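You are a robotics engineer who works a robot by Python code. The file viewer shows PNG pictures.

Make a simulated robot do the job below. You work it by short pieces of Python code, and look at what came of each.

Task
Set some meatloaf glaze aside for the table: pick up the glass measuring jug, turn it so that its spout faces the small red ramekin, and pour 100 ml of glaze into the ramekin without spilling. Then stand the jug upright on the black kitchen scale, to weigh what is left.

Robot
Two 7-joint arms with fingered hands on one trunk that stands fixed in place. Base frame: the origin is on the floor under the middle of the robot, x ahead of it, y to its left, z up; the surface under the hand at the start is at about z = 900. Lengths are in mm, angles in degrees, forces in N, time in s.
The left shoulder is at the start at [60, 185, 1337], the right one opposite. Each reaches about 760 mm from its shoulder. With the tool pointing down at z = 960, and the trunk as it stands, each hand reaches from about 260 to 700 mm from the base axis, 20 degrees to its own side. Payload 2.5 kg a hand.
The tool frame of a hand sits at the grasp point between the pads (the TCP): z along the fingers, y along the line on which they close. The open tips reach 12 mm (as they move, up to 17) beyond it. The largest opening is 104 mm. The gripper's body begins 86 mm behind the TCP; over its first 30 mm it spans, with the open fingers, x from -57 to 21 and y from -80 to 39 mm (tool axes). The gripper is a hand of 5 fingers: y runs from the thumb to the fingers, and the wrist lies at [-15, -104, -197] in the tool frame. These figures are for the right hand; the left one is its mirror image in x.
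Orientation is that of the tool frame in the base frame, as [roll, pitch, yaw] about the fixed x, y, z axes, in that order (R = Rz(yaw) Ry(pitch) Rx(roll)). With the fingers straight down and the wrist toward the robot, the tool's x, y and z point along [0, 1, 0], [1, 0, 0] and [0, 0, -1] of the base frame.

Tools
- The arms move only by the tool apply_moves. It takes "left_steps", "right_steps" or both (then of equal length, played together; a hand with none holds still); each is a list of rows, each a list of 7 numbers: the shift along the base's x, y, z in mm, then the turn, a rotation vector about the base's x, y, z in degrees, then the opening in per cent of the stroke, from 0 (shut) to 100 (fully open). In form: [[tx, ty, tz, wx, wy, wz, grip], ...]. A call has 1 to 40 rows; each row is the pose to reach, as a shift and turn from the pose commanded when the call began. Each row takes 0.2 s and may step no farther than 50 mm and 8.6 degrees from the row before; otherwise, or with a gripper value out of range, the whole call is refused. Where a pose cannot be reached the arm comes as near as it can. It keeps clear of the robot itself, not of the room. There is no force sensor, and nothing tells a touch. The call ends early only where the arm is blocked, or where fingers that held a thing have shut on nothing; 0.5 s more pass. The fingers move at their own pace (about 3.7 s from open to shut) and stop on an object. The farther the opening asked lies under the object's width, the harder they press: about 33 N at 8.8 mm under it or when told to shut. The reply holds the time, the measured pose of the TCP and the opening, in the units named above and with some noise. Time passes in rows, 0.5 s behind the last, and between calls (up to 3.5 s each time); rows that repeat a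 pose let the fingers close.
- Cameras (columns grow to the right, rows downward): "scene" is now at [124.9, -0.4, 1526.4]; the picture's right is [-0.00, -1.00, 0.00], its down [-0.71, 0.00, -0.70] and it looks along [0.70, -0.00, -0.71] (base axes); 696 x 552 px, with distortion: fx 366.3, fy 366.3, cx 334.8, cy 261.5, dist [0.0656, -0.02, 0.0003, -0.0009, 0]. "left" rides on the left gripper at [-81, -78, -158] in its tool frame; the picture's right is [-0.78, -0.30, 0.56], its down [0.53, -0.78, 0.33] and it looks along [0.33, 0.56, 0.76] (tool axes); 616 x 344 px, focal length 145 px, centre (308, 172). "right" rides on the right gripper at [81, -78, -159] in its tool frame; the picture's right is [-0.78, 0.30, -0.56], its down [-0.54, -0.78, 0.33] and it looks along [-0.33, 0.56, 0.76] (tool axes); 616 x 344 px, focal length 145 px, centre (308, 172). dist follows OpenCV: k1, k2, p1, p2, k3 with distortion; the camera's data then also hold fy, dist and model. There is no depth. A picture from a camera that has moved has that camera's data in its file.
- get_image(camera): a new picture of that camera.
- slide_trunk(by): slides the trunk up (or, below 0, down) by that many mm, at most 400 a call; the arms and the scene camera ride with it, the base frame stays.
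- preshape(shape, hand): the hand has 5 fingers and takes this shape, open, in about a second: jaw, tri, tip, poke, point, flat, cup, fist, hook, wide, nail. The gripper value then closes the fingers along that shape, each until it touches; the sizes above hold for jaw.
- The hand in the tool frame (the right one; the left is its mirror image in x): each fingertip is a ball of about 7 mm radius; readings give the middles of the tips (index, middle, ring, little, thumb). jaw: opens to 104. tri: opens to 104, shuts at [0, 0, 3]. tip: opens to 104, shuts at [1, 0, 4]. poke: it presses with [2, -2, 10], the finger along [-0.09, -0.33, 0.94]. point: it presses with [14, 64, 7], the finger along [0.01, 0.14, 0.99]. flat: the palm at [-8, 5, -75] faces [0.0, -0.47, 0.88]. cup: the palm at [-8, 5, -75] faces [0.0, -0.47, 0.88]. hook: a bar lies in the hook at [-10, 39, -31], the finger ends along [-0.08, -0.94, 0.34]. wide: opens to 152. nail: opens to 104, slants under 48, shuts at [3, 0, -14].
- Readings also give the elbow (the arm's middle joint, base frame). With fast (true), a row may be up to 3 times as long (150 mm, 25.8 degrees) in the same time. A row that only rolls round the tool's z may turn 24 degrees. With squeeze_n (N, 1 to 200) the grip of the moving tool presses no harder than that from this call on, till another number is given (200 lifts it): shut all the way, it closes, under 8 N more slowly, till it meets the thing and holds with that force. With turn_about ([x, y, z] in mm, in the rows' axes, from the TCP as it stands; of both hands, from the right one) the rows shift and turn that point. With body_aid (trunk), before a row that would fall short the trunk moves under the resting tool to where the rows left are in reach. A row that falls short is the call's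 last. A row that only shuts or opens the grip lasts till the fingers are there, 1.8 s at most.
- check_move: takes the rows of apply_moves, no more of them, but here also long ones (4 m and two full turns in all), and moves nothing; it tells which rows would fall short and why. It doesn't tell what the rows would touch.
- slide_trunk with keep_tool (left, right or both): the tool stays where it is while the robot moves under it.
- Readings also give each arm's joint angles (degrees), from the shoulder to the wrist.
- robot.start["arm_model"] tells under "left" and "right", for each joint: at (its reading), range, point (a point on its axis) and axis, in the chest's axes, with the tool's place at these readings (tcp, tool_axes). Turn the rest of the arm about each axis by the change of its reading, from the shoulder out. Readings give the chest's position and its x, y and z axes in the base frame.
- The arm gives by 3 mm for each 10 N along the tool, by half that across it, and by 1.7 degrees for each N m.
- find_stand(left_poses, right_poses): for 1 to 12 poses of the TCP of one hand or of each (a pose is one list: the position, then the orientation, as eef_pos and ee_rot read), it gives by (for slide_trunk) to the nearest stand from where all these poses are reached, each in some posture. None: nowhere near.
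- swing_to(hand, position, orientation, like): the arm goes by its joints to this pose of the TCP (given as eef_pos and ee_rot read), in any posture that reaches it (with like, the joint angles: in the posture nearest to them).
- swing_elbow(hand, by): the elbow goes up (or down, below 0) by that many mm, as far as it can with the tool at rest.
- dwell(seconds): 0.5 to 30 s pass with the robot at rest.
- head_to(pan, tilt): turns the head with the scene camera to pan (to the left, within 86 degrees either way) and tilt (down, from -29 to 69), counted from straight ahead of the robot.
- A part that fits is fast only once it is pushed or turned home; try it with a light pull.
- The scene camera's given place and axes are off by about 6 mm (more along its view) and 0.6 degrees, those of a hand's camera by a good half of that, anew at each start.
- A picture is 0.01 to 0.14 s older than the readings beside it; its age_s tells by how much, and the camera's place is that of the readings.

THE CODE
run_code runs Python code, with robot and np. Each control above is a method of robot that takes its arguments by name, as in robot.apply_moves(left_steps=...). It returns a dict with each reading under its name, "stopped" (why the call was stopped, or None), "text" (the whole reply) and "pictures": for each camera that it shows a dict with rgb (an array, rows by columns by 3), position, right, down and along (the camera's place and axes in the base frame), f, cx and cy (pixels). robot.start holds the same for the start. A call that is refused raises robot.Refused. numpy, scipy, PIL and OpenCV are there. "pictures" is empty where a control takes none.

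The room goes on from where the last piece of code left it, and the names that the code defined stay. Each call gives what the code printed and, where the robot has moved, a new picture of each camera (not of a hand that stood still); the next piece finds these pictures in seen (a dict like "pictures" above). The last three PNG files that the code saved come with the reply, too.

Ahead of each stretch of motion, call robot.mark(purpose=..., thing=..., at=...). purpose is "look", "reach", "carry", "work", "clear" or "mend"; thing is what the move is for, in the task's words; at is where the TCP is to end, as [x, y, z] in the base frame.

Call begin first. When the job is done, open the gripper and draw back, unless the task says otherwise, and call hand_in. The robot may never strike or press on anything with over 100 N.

Request:
begin()

```text
The code runs in /workdir/runs/start0.
time: 0.0
left_eef_pos: [532.1, 153.6, 1198.2]
left_ee_rot: [180.0, 0.0, 90.0]
left_width: 103.5
left_shape: jaw
left_fingertips: [[-6.1, 57.6, 2.7], [10.5, 58.1, 4.5], [27.8, 60.0, 0.1], [42.8, 57.1, -19.2], [0.6, -59.1, 1.7]]
left_joint angles: [69.2, 37.4, -48.4, 99.8, 47.9, -94.9, 43.7]
left_elbow: [275.4, 338.9, 1273.2]
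right_eef_pos: [406.0, -251.8, 1236.9]
right_ee_rot: [-179.9, 0.0, 90.0]
right_width: 103.7
right_shape: jaw
right_fingertips: [[6.6, 57.6, 2.7], [-10.9, 59.6, 3.8], [-27.7, 59.0, 0.6], [-43.4, 57.1, -18.5], [-0.2, -58.9, 2.1]]
right_joint angles: [-6.9, 116.3, 18.3, 127.1, -91.3, 56.2, -128.4]
right_elbow: [92.4, -425.4, 1462.0]
trunk travel left (down, up): [-732.0, 208.0]
chest position: [-0.4, -0.5, 1337.1]
chest axes: [[1.0, 0.0, 0.0], [0.0, 1.0, 0.0], [0.0, 0.0, 1.0]]
head pan, tilt: [-0.3, 45.6]
at 0 s; pictures: scene, right, left
```

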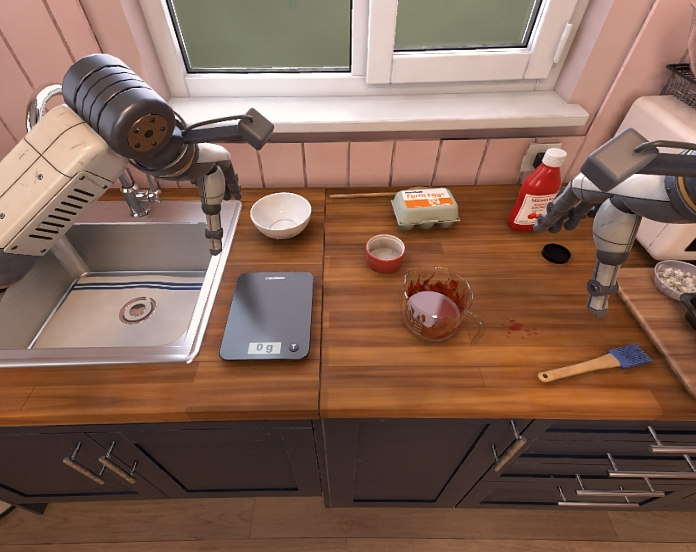

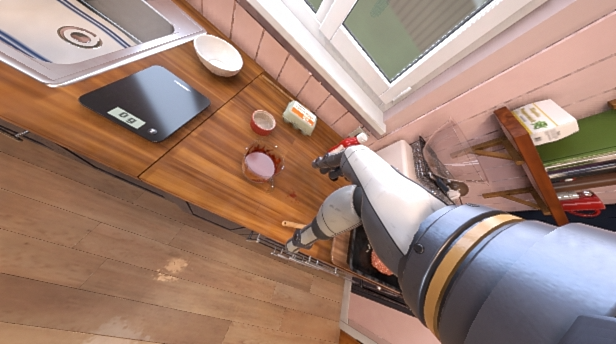

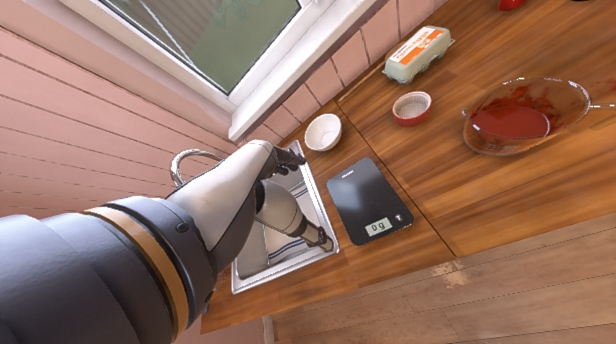

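```python
from PIL import Image
import cv2, json
S=robot.start
print(S.keys())
for k,p in S['pictures'].items():
    print(k,{a:(b if a!='rgb' else b.shape) for a,b in p.items()})
print(json.dumps(S['arm_model'],default=lambda o:o.tolist()))
def crop(p,box,s,name):
    im=Image.fromarray(p['rgb']).crop(box)
    im=im.resize((im.width*s,im.height*s),Image.BICUBIC); im.save(name)
P0=S['pictures']
crop(P0['scene'],(350,220,510,360),6,'a.png')
crop(P0['left'],(376,50,616,180),5,'b.png')
crop(P0['right'],(220,95,320,205),8,'c.png')
```

```text
dict_keys(['stopped', 'text', 'time', 'left_eef_pos', 'left_ee_rot', 'left_width', 'left_shape', 'left_fingertips', 'left_joint angles', 'left_elbow', 'right_eef_pos', 'right_ee_rot', 'right_width', 'right_shape', 'right_fingertips', 'right_joint angles', 'right_elbow', 'trunk travel left (down, up)', 'chest position', 'chest axes', 'head pan, tilt', 'pictures', 'arm_model'])
scene {'position': array([ 1.2490e+02, -4.0000e-01,  1.5264e+03]), 'right': array([-0.0045, -1.    ,  0.    ]), 'down': array([-0.7143,  0.0032, -0.6998]), 'along': array([ 0.6998, -0.0032, -0.7144]), 'f': 366.3, 'cx': 334.8, 'cy': 261.5, 'fy': 366.3, 'dist': array([ 0.0656, -0.02  ,  0.0003, -0.0009,  0.    ]), 'model': 'radial', 'age_s': 0.019, 'rgb': (552, 696, 3)}
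right {'position': array([ 329.8, -170.9, 1393.7]), 'right': array([ 0.2974, -0.776 ,  0.5564]), 'down': array([-0.7766, -0.5355, -0.3318]), 'along': array([ 0.5554, -0.3333, -0.7618]), 'f': 144.9, 'cx': 308.0, 'cy': 172.0, 'age_s': 0.017, 'rgb': (344, 616, 3)}
left {'position': array([ 452.4,   71.7, 1358.6]), 'right': array([-0.2962, -0.7766, -0.5561]), 'down': array([-0.7771,  0.5344, -0.3324]), 'along': array([ 0.5552,  0.3337, -0.7618]), 'f': 144.9, 'cx': 308.0, 'cy': 172.0, 'age_s': 0.035, 'rgb': (344, 616, 3)}
{"left": {"at": [69.23, 37.39, -48.4, 99.78, 47.91, -94.86, 43.73], "range": [[-66.0, 170.0], [-23.0, 147.0], [-147.0, 147.0], [2.0, 144.0], [-164.0, 164.0], [-115.0, 115.0], [-172.0, 172.0]], "point": [[60.0, 126.2, 0.0], [60.0, 185.0, 0.0], [120.2, 234.2, -22.8], [273.8, 337.1, -66.9], [334.3, 289.7, -29.2], [426.9, 167.9, 59.4], [460.1, 168.0, 15.5]], "axis": [[0.0, -1.0, 0.0], [0.3546, 0.0, 0.935], [-0.7429, -0.6072, 0.2818], [0.1118, -0.5276, -0.8421], [-0.5242, 0.6887, -0.501], [-0.5516, -0.7227, -0.4164], [-0.6021, -0.0004, 0.7984]], "slides": [false, false, false, false, false, false, false], "tcp": [531.5, 153.0, -137.8], "tool_axes": [[-0.0004, 1.0, 0.0002], [1.0, 0.0004, 0.0003], [0.0003, 0.0002, -1.0]]}, "right": {"at": [-6.94, 116.33, 18.33, 127.07, -91.34, 56.16, -128.4], "range": [[-66.0, 170.0], [-23.0, 147.0], [-147.0, 147.0], [2.0, 144.0], [-164.0, 164.0], [-115.0, 115.0], [-172.0, 172.0]], "point": [[60.0, -126.2, 0.0], [60.0, -185.0, 0.0], [64.3, -257.6, 35.7], [94.0, -424.2, 122.2], [168.7, -382.6, 120.1], [300.8, -267.4, 96.4], [333.9, -267.4, 52.5]], "axis": [[0.0, -1.0, 0.0], [-0.9927, 0.0, 0.1209], [0.0536, -0.8963, 0.4402], [-0.2093, 0.421, 0.8826], [0.7467, 0.6516, -0.1337], [-0.6263, 0.621, -0.4713], [0.6019, 0.001, -0.7985]], "slides":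 [false, false, false, false, false, false, false], "tcp": [405.2, -252.2, -100.8], "tool_axes": [[-0.0008, 1.0, 0.0007], [1.0, 0.0008, 0.0002], [0.0002, 0.0007, -1.0]]}}
at 0 s; pictures: a.png, b.png, c.png
```

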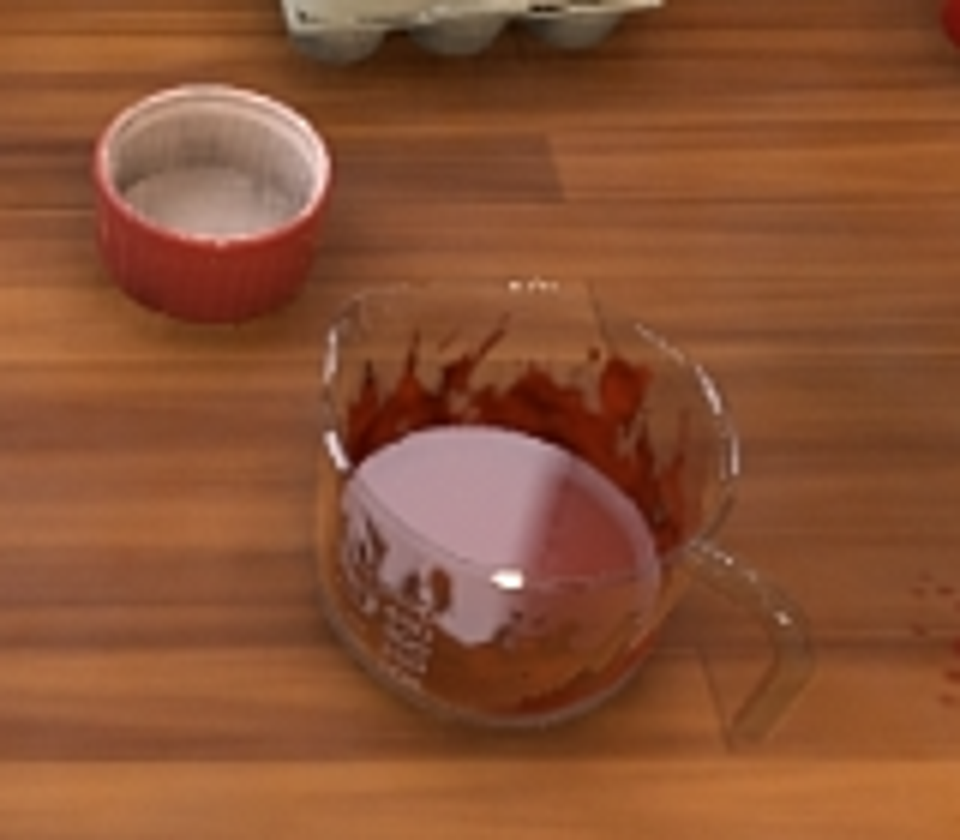

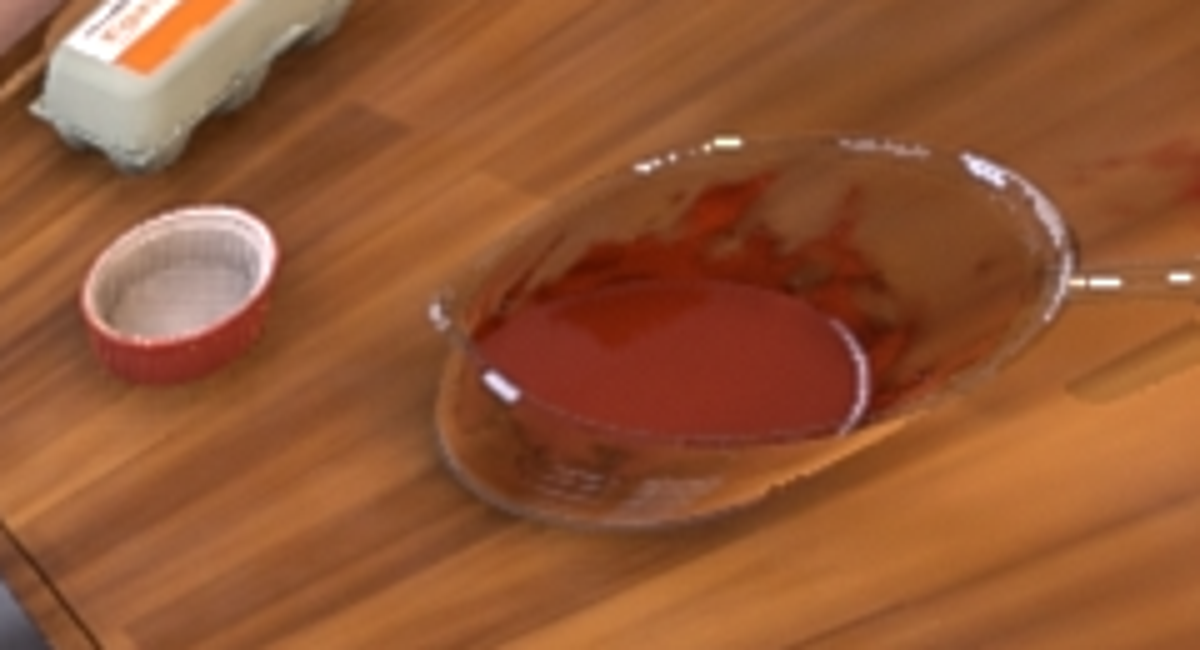

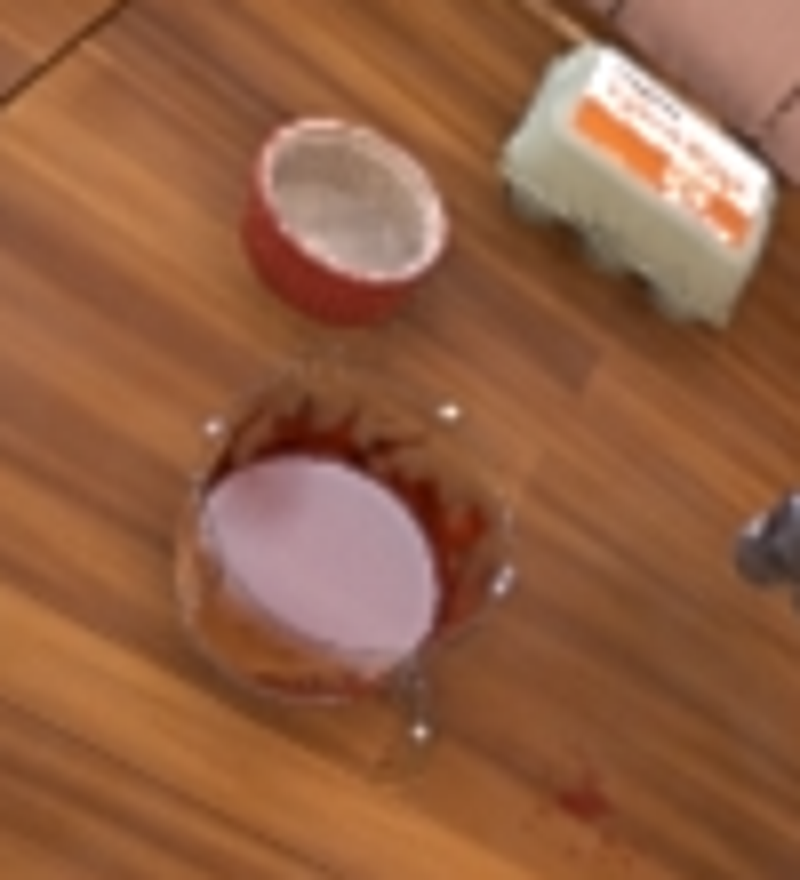

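```python
from scipy.spatial.transform import Rotation as Rot
from scipy.optimize import least_squares
def camR(p):
    M=np.array([p['right'],p['down'],p['along']],float)
    u,_,vt=np.linalg.svd(M); return u@vt
def proj(p,X):
    X=np.atleast_2d(np.array(X,float)); c=(X-p['position'])@camR(p).T
    x=c[:,0]/c[:,2]; y=c[:,1]/c[:,2]
    if p.get('dist') is not None:
        k1,k2,p1,p2,k3=p['dist']; r2=x*x+y*y; d=1+k1*r2+k2*r2**2+k3*r2**3
        x,y=x*d+2*p1*x*y+p2*(r2+2*x*x), y*d+p1*(r2+2*y*y)+2*p2*x*y
    return np.c_[p['f']*x+p['cx'],p.get('fy',p['f'])*y+p['cy']]
def ray(p,uv):
    uv=np.atleast_2d(np.array(uv,float))
    K=np.array([[p['f'],0,p['cx']],[0,p.get('fy',p['f']),p['cy']],[0,0,1]])
    d=np.array(p['dist']) if p.get('dist') is not None else np.zeros(5)
    n=cv2.undistortPoints(uv.reshape(-1,1,2),K,d).reshape(-1,2)
    r=np.c_[n,np.ones(len(n))]@camR(p)
    return r/np.linalg.norm(r,axis=1)[:,None]
def onz(p,uv,z):
    r=ray(p,uv); t=(z-p['position'][2])/r[:,2]
    return p['position']+r*t[:,None]
def tri(obs):
    A=np.zeros((3,3));b=np.zeros(3)
    for p,uv in obs:
        r=ray(p,uv)[0]; M=np.eye(3)-np.outer(r,r); A+=M;b+=M@p['position']
    X=np.linalg.solve(A,b)
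    return X,[np.round(proj(p,X)[0]-uv,1) for p,uv in obs]
def avg(cam,n=8):
    ps=[robot.get_image(camera=cam) for _ in range(n)]
    t=ps[-1].get('time')
    ps=[q['pictures'][cam] for q in ps]
    p=dict(ps[-1]); p['rgb']=np.clip(np.mean([q['rgb'].astype(float) for q in ps],0)+.5,0,255).astype(np.uint8)
    for k in ['position','right','down','along']: p[k]=np.mean([q[k] for q in ps],0)
    p['t']=t
    return p
r=robot.get_image(camera='scene'); print(r['text'])
A0={c:avg(c,6) for c in ['scene','left','right']}
for c in A0: print(A0[c]['position'],A0[c]['t'])
def view(p,box,s,name,curves=(),grid=True):
    x0,y0,x1,y1=box
    im=np.array(Image.fromarray(p['rgb']).crop(box).resize(((x1-x0)*s,(y1-y0)*s),Image.LANCZOS)).copy()
    for X,col in curves:
        uv=proj(p,X); q=((uv-[x0,y0]+.5)*s-.5)
        for a in q:
            if np.all(np.abs(a)<1e4): cv2.circle(im,(int(round(a[0])),int(round(a[1]))),1,col,-1)
    if grid:
        st=10 if s>=5 else (20 if s>=3 else 50)
        for x in range((x0//st+1)*st,x1,st):
            u=int((x-x0+.5)*s); cv2.line(im,(u,0),(u,8),(255,255,0),1); cv2.putText(im,str(x),(u-12,20),0,.38,(255,255,0),1)
        for y in range((y0//st+1)*st,y1,st):
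            v=int((y-y0+.5)*s); cv2.line(im,(0,v),(8,v),(255,255,0),1); cv2.putText(im,str(y),(10,v+4),0,.38,(255,255,0),1)
    Image.fromarray(im).save(name)
view(A0['scene'],(390,255,500,355),10,'a.png')
view(A0['left'],(450,60,616,170),7,'b.png')
view(A0['right'],(230,100,300,200),10,'c.png')
```

```text
taken
[ 1.2490e+02 -4.0000e-01  1.5264e+03] None
[ 452.4   71.7 1358.6] None
[ 329.8 -170.9 1393.7] None
at 0 s; pictures: a.png, b.png, c.png
```

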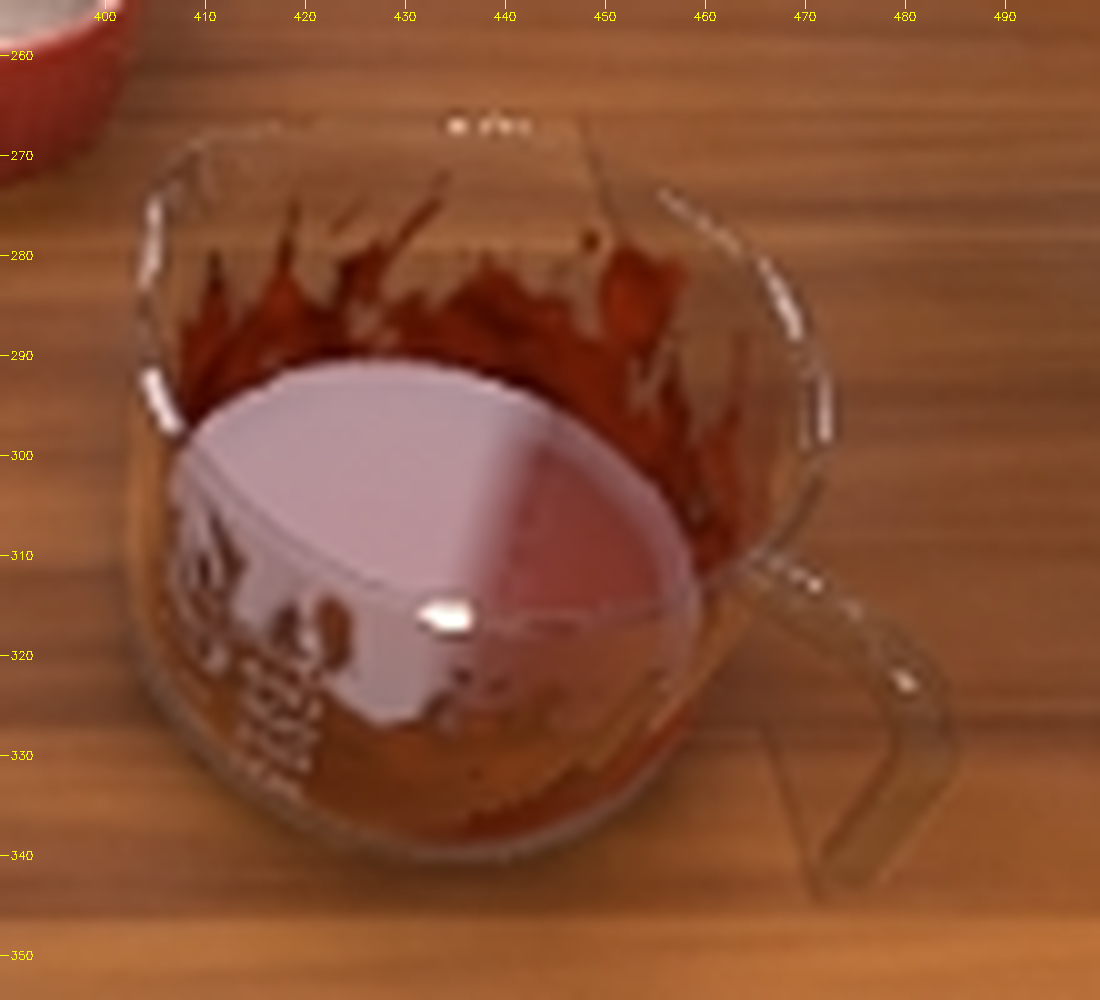

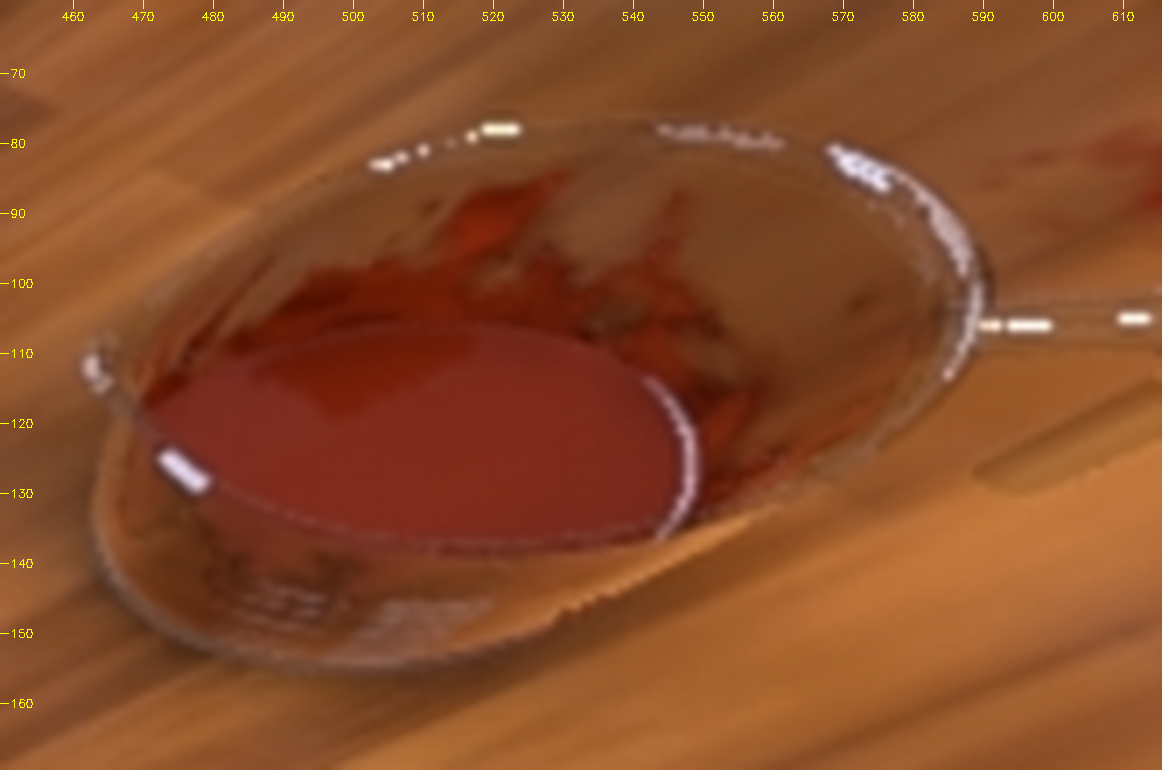

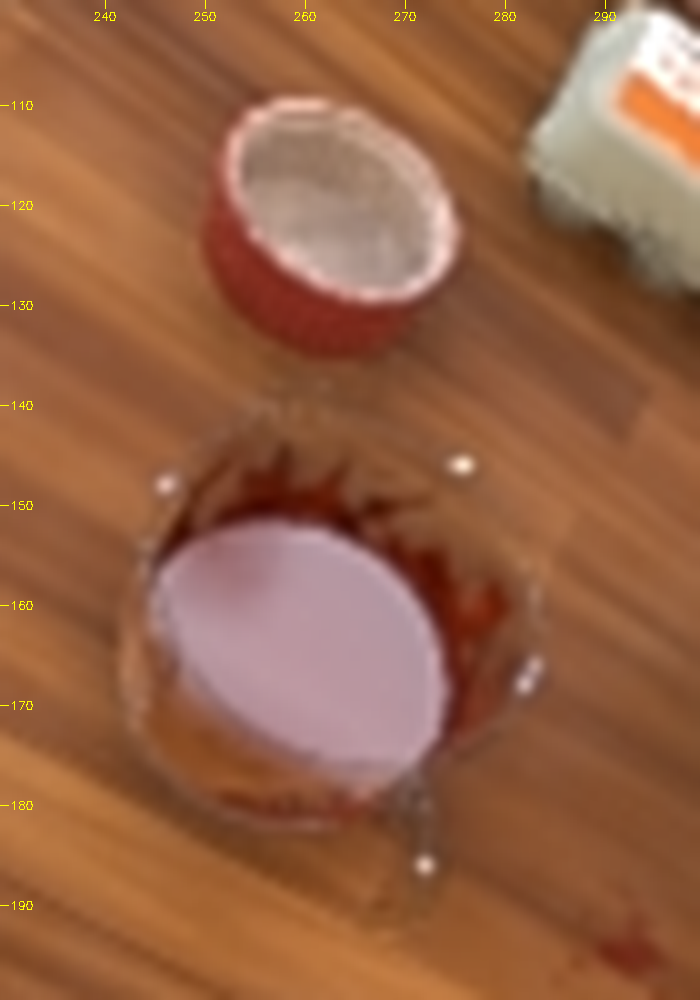

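```python
def ortho(p,z,xr=(330,900),yr=(-600,300),s=1.0):
    xs=np.arange(xr[1],xr[0],-1/s); ys=np.arange(yr[1],yr[0],-1/s)
    X,Y=np.meshgrid(xs,ys,indexing='ij')
    P=np.c_[X.ravel(),Y.ravel(),np.full(X.size,z)]
    uv=proj(p,P); c=(P-p['position'])@camR(p).T; uv[c[:,2]<=1]=-1000
    uv=uv.reshape(X.shape+(2,)).astype(np.float32)
    return cv2.remap(p['rgb'],uv[...,0],uv[...,1],cv2.INTER_CUBIC)
def ogrid(im,xr,yr,s,st=50):
    im=im.copy()
    for x in range(int(np.ceil(xr[0]/st)*st),xr[1],st):
        v=int((xr[1]-x)*s); cv2.putText(im,str(x),(2,v+4),0,.4,(255,255,0),1)
        for y in range(int(np.ceil(yr[0]/st)*st),yr[1],st):
            u=int((yr[1]-y)*s); cv2.drawMarker(im,(u,v),(0,255,255),0,5,1)
    for y in range(int(np.ceil(yr[0]/st)*st),yr[1],st):
        u=int((yr[1]-y)*s); cv2.putText(im,str(y),(u-14,12),0,.4,(255,255,0),1)
    return im
for c,n in zip(['scene','left','right'],'abc'):
    Image.fromarray(ogrid(ortho(A0[c],900,s=1.3),(330,900),(-600,300),1.3)).save(n+'.png')
```

```text
at 0 s; pictures: a.png, b.png, c.png
```

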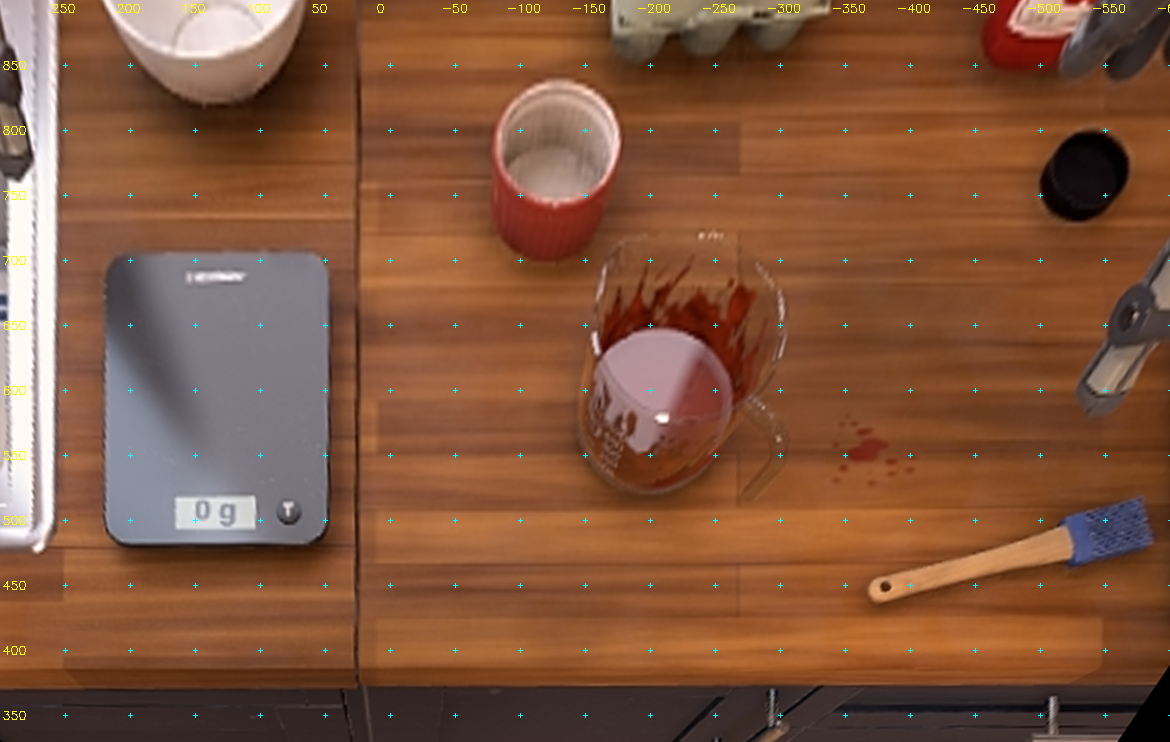

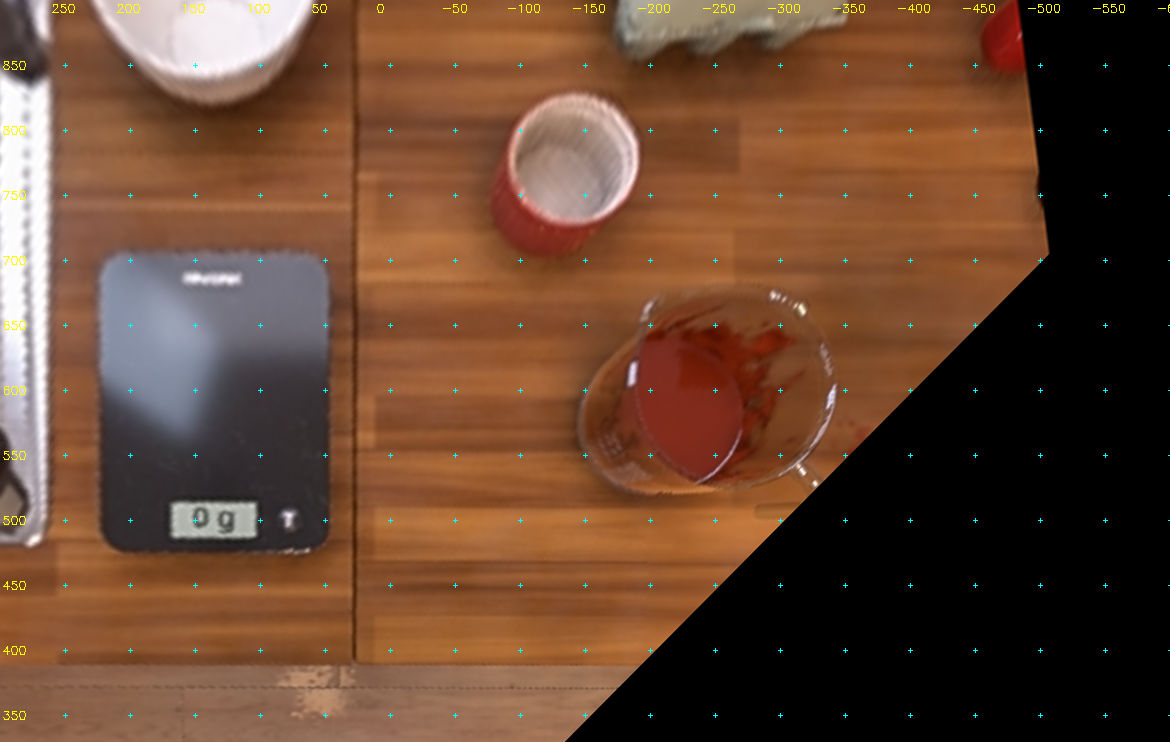

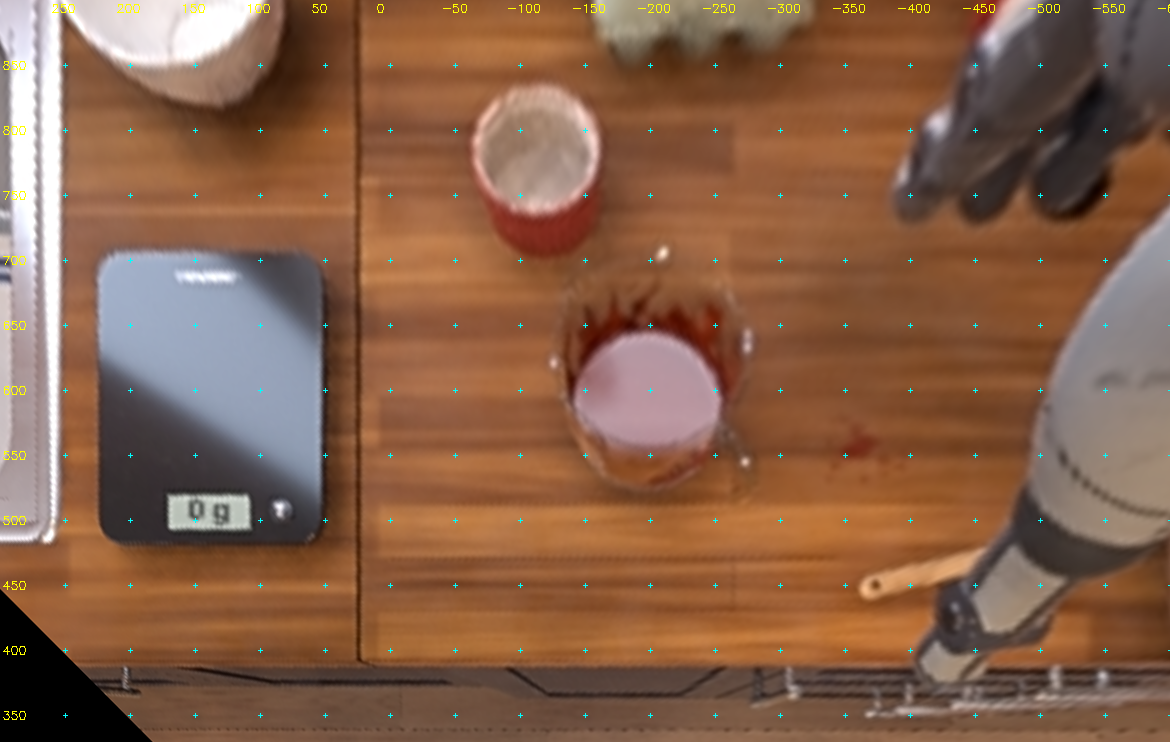

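```python
view(A0['scene'],(355,225,415,282),16,'a.png')
view(A0['left'],(382,82,442,135),16,'b.png')
view(A0['right'],(240,100,290,145),18,'c.png')
```

```text
at 0 s; pictures: a.png, b.png, c.png
```

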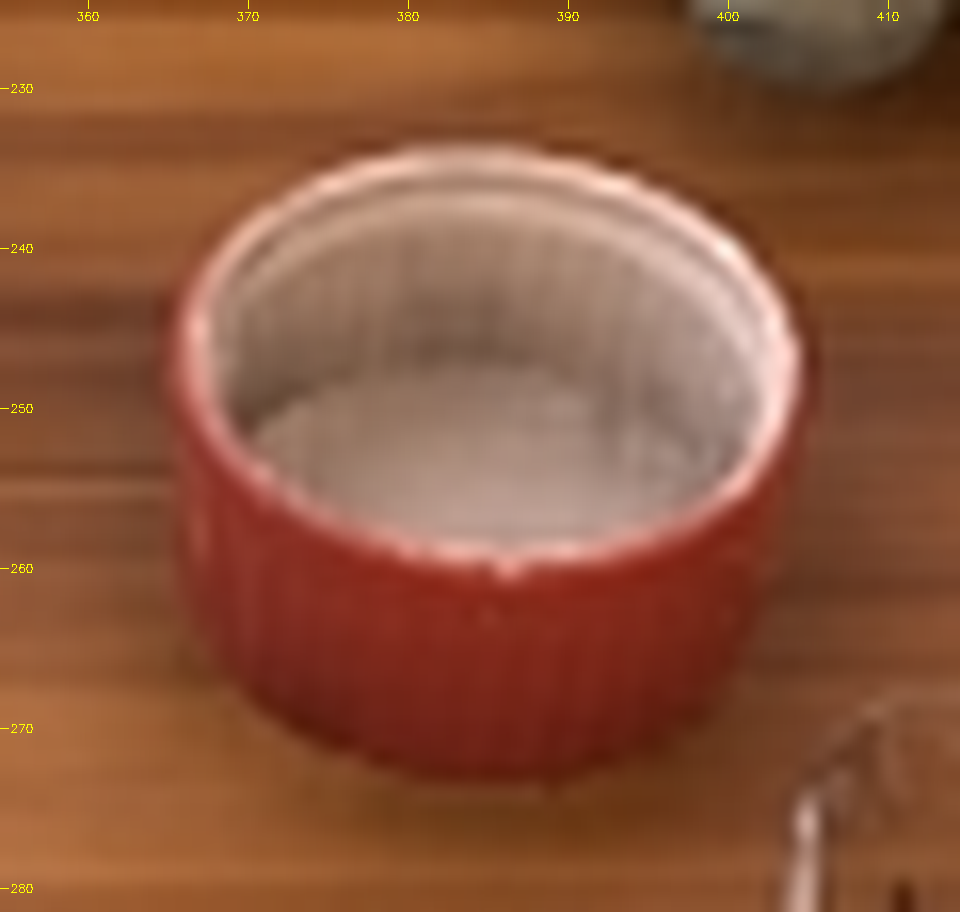

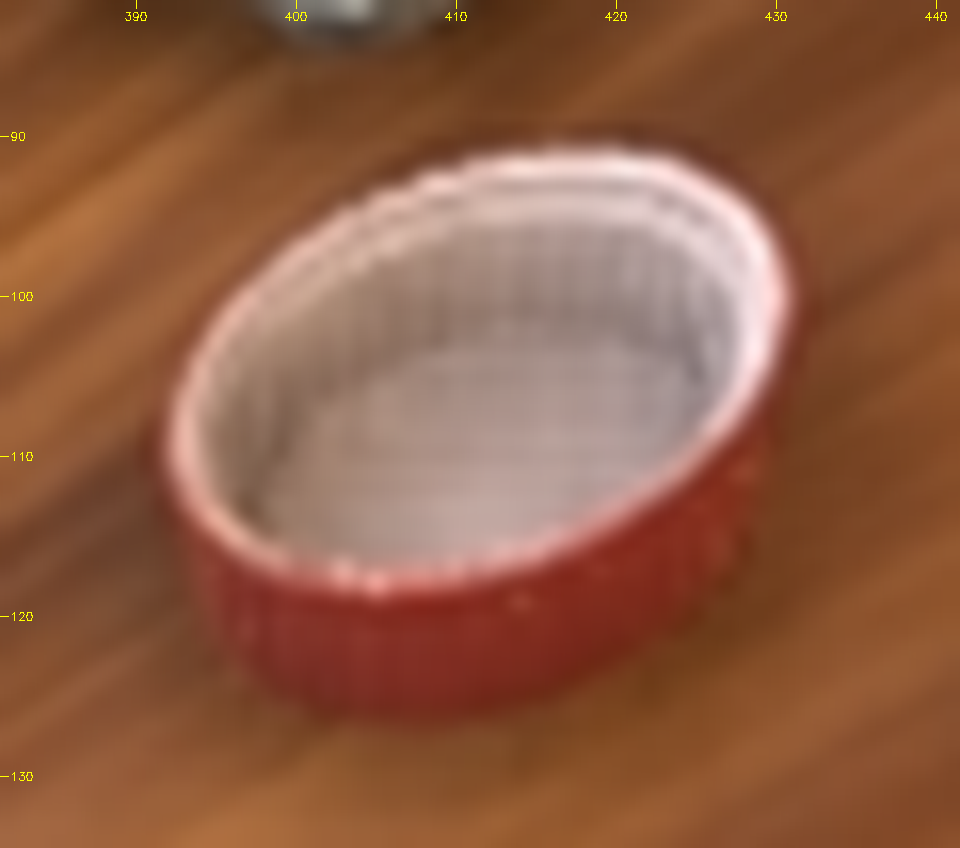

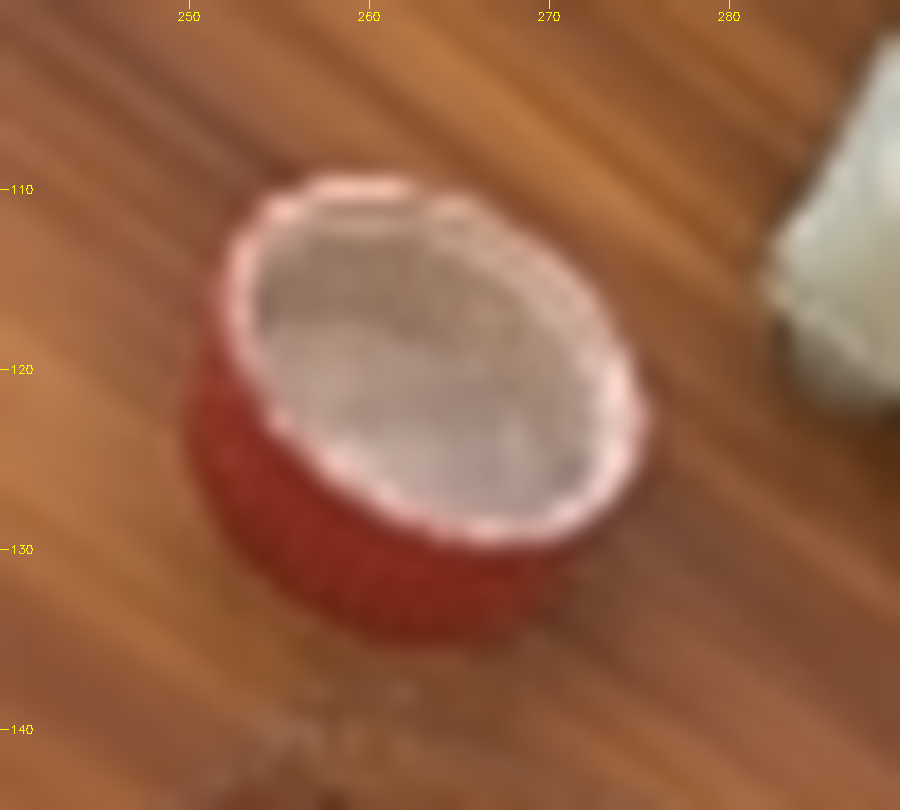

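```python
from scipy import ndimage as ndi
CAL={c:np.zeros(6) for c in ['scene','left','right']}
def corr(p,c,e=None):
    e=CAL[c] if e is None else e
    q=dict(p); R=camR(p)
    q['position']=p['position']+e[:3]@R
    R2=Rot.from_rotvec(np.radians(e[3:])).as_matrix().T@R
    q['right'],q['down'],q['along']=R2
    return q
# counter points free in all views
def hp(p,z,xr,yr):
    g=ortho(p,z,xr,yr,.5).astype(np.float32).mean(2); g=np.log(g+10)
    return ndi.gaussian_filter(g,1.3)-ndi.gaussian_filter(g,6)
patches=[((400,510),(-250,40),'lr'),((500,690),(-120,40),'lr'),((690,900),(-55,50),'lr'),((400,470),(40,300),'lr'),((715,805),(-50,235),'lr'),((725,835),(-370,-200),'lr'),((480,700),(-460,-320),'r')]
def resid(v,pr=True):
    ps={c:corr(A0[c],c,v[6*i:6*i+6]) for i,c in enumerate(['scene','left','right'])}
    z=900+v[18]; out=[]
    for xr,yr,w in patches:
        a=hp(ps['scene'],z,xr,yr)
        for k in w:
            b=hp(ps['left' if k=='l' else 'right'],z,xr,yr)
            out.append(((a/a.std()-b/b.std())[2:-2:2,2:-2:2]).ravel()*0.5)
    sig=np.array([3,3,5,.35,.35,.35]+[1.8,1.8,3,.2,.2,.2]*2+[3])
    out.append(v/sig)
    return np.concatenate(out)
v=np.zeros(19); h=np.array([.5,.5,.5,.05,.05,.05]*3+[.5])
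for it in range(10):
    r0=resid(v); J=np.array([(resid(v+np.eye(19)[i]*h[i])-resid(v-np.eye(19)[i]*h[i]))/(2*h[i]) for i in range(19)]).T
    v=v-np.linalg.lstsq(J,r0,rcond=None)[0]
print((r0**2).sum(),(resid(np.zeros(19))**2).sum(),np.round(v,2))
for i,c in enumerate(['scene','left','right']): CAL[c]=v[6*i:6*i+6]
ZT=900+v[18]
B0={c:corr(A0[c],c) for c in A0}
def px(pts,box,s): return (np.array(pts,float)+.5)/s-.5+np.array(box[:2])
def fitcirc(obs,x0,z=None):
    def f(v):
        zz=v[3] if z is None else z
        return np.concatenate([np.linalg.norm(onz(p,uv,zz)[:,:2]-v[:2],axis=1)-v[2] for p,uv in obs])
    s=least_squares(f,x0); return np.round(s.x,1),np.round(np.std(s.fun),2)
ram=[(B0['scene'],px([(197,325),(240,240),(335,180),(470,158),(610,186),(725,248),(785,350),(738,485),(650,535),(560,553),(410,548),(265,478)],(355,225),16)),
(B0['left'],px([(182,440),(230,320),(330,235),(440,182),(590,162),(700,180),(772,290),(730,420),(610,520),(480,570),(345,575),(235,540)],(382,82),16)),
(B0['right'],px([(238,290),(285,212),(370,187),(455,207),(570,290),(625,410),(590,495),(500,532),(410,510),(335,465),(280,420)],(240,100),18))]
print('ram rim',fitcirc(ram,[740,-120,42,950]))
ramb=[(B0['scene'],px([(250,700),(340,755),(480,783),(600,765),(700,705)],(355,225),16)),(B0['left'],px([(270,690),(400,725),(540,695),(660,620)],(382,82),16)),(B0['right'],px([(220,520),(300,610),(420,648),(520,625)],(240,100),18))]
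print('ram base',fitcirc(ramb,[740,-120,42],ZT+2))
rim=[(B0['scene'],px([(457,125),(520,126),(670,197),(730,240),(785,305),(823,400),(820,480),(780,535),(660,605),(560,622),(445,615),(320,565),(230,495),(160,405)],(390,255),10)),
(B0['left'],px([(382,163),(500,129),(680,131),(770,143),(860,165),(940,215),(978,295),(950,375),(860,455),(640,535),(480,543),(320,521),(183,470),(260,215)],(450,60),7)),
(B0['right'],px([(166,484),(461,464),(533,600),(528,680),(460,745)],(230,100),10))]
print('jug rim',fitcirc(rim,[570,-190,60,1000]))
liq=[(B0['scene'],px([(170,490),(200,425),(280,378),(380,361),(480,378),(570,420),(650,485),(698,570),(695,640),(390,722)],(390,255),10)),
(B0['left'],px([(150,410),(240,358),(330,328),(430,320),(530,330),(620,360),(680,410),(698,470),(670,530)],(450,60),7)),
(B0['right'],px([(150,590),(190,540),(280,520),(370,550),(430,620),(447,690),(425,760),(370,790)],(230,100),10))]
print('liq',fitcirc(liq,[570,-190,50,940]))
base=[(B0['scene'],px([(140,680),(200,760),(300,828),(440,862),(560,842),(650,780)],(390,255),10)),
(B0['left'],px([(95,540),(130,605),(220,655),(340,670),(450,655)],(450,60),7)),
(B0['right'],px([(135,740),(200,805),(290,830),(370,820)],(230,100),10))]
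print('base',fitcirc(base,[570,-190,50,905]))
print('handle tip',tri([(B0['scene'],px((845,875),(390,255),10)),(B0['left'],px((1005,475),(450,60),7))]))
print('handle root',tri([(B0['scene'],px((765,560),(390,255),10)),(B0['left'],px((990,325),(450,60),7))]))
print('handle bend',tri([(B0['scene'],px((905,681),(390,255),10)),(B0['right'],px((425,865),(230,100),10))]))
```

```text
1136.7699975821283 2971.185310172179 [ 3.6   2.58 -2.66  0.14 -0.23  0.48 -0.41  1.7   1.75 -0.08  0.56  0.06
  2.4   3.25 -9.06 -0.31  0.    0.14 -1.58]
ram rim (array([ 737.8, -119.5,   42.2,  947.7]), np.float64(0.62))
ram base (array([ 740.8, -120.7,   43.2]), np.float64(0.88))
jug rim (array([ 569.3, -196.8,   61.6,  991.6]), np.float64(1.09))
liq (array([ 569.7, -198.3,   51.6,  930.3]), np.float64(2.2))
base (array([ 571.3, -199.5,   55.7,  901.2]), np.float64(1.29))
handle tip (array([ 499.61327545, -264.00448658,  924.48780534]), [array([ 0.7, -0.7]), array([-0.9,  1.1])])
handle root (array([ 520.15783648, -237.02691623,  992.38132462]), [array([-0.,  0.]), array([ 0., -0.])])
handle bend (array([ 504.3917887 , -260.20245327,  978.55737324]), [array([-0.4, -0.3]), array([0.1, 0.2])])
at 0 s; pictures: none, as the robot has not moved
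```

```python
AM=S['arm_model']
def fk(q,side='right',chest=(0,0,1337.)):
    m=AM[side]; R=np.eye(3); t=np.zeros(3); pts=[]; axs=[]
    for i in range(7):
        p=np.array(m['point'][i]); a=np.array(m['axis'][i]); a=a/np.linalg.norm(a)
        pts.append(R@p+t); axs.append(R@a)
        Ri=Rot.from_rotvec(a*np.radians(q[i]-m['at'][i])).as_matrix()
        t=t+R@(p-Ri@p); R=R@Ri
    T=np.array(m['tool_axes']).T; u,_,vt=np.linalg.svd(T); T=u@vt
    return R@np.array(m['tcp'])+t+chest, R@T, np.array(pts)+chest, np.array(axs)
RG=np.array(AM['right']['range'])
def ik(P,R,q0,cz=1337.,side='right',w=0.02,qref=None):
    qref=np.array(q0 if qref is None else qref)
    def f(q):
        p,r,_,_=fk(q,side,(0,0,cz))
        mar=np.minimum(q-RG[:,0],RG[:,1]-q)
        return np.r_[p-P,np.degrees(Rot.from_matrix(r@R.T).as_rotvec())*4,w*(q-qref),0.05*np.maximum(0,20-mar)]
    s=least_squares(f,np.clip(q0,RG[:,0]+1,RG[:,1]-1),bounds=(RG[:,0],RG[:,1]),max_nfev=60)
    return s.x,np.linalg.norm(s.fun[:6])
def Rz(a): return Rot.from_euler('z',a,degrees=True).as_matrix()
def Ry(a): return Rot.from_euler('y',a,degrees=True).as_matrix()
def Rx(a): return Rot.from_euler('x',a,degrees=True).as_matrix()
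R0=np.array([[0,0,1],[0,-1,0],[1,0,0]],float).T  # x up, y right, z ahead
def Rside(az,p): return Rz(az)@Ry(p)@R0
def eul(R): return Rot.from_matrix(R).as_euler('xyz',degrees=True)
def mat(e): return Rot.from_euler('xyz',e,degrees=True).as_matrix()
JC=np.array([570,-198,899.]); SP=42
rng=np.random.default_rng(0)
np.set_printoptions(suppress=True,linewidth=170,precision=1)
for al,p in [(-75,15),(-85,15),(-80,30)]:
  for cz in [1337,1250,1150]:
    R=Rside(SP+al,p); P=JC+[0,0,62]
    sols=[]
    for k in range(8):
        q,e=ik(P,R,rng.uniform(RG[:,0],RG[:,1])*.7,cz,w=0.002)
        if e<1.5: sols.append(q)
    print(al,p,cz,len(sols))
    for q in sols[:4]: print('   ',q,fk(q,chest=(0,0,cz))[2][3])
```

```text
-75 15 1337 0
-75 15 1250 2
    [  63.    -0.8 -103.5   41.9   15.6 -109.  -153.5] [ 298.2 -162.  1123.4]
    [ 40.6  -8.9 -37.3  41.9 121.8 100.    2.9] [ 244.5 -131.4 1059.2]
-75 15 1150 5
    [  93.2   -0.6 -134.8   65.3   59.5 -109.3 -141.3] [ 330.2 -167.9 1150.9]
    [  37.8  -11.6  -24.4   65.4  -74.  -101.2  158.6] [ 235.3 -122.4  953.4]
    [ 38.1 -10.9 -25.6  65.3 107.3 102.  -21.1] [ 236.8 -125.3  953.8]
    [  37.7  -11.8  -24.1   65.4  -74.2 -101.   158.5] [ 235.  -121.8  953.3]
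-85 15 1337 0
-85 15 1250 0
-85 15 1150 7
    [ 48.1 -16.7 -19.7  45.4 104.8 107.4 -11.2] [ 263.5 -100.9  992.4]
    [  87.1   -6.9 -132.7   45.5 -118.7  112.6   32. ] [ 325.2 -137.8 1122.7]
    [ 48.1 -16.5 -20.3  45.4 105.5 107.7 -11.2] [ 263.9 -101.8  992.5]
    [ 48.1 -16.7 -19.7  45.4 104.8 107.4 -11.2] [ 263.5 -100.9  992.4]
-80 30 1337 0
-80 30 1250 7
    [ 46.4 -11.8 -28.5  40.2 128.1 103.5  -9.2] [ 262.1 -120.5 1081.8]
    [ 44.6 -15.9 -16.5  40.3 -64.8 -99.5 168.3] [ 254.9 -105.7 1079.7]
    [ 46.8 -11.1 -30.5  40.2 130.3 104.1  -8.7] [ 263.4 -122.9 1082.5]
    [ 46.5 -11.6 -29.   40.2 128.6 103.6  -9.1] [ 262.4 -121.  1081.9]
-80 30 1150 7
    [ 46.4 -16.2 -16.   59.2 110.6 107.6 -31.4] [ 259.8 -104.2  986.2]
    [ 46.5 -16.  -16.5  59.2 111.2 107.9 -31.2] [ 260.3 -105.3  986.2]
    [  46.4  -16.1  -16.2   59.3  -69.1 -107.7  148.7] [ 260.  -104.8  986.1]
    [  46.5  -15.9  -16.6   59.3  -68.7 -107.9  148.7] [ 260.4 -105.7  986.1]
at 0 s; pictures: none, as the robot has not moved
```

```python
view(A0['scene'],(520,120,696,330),5,'a.png')
view(A0['scene'],(40,40,290,270),4,'b.png')
view(A0['right'],(270,120,490,290),5,'c.png')
```

```text
at 0 s; pictures: a.png, b.png, c.png
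```

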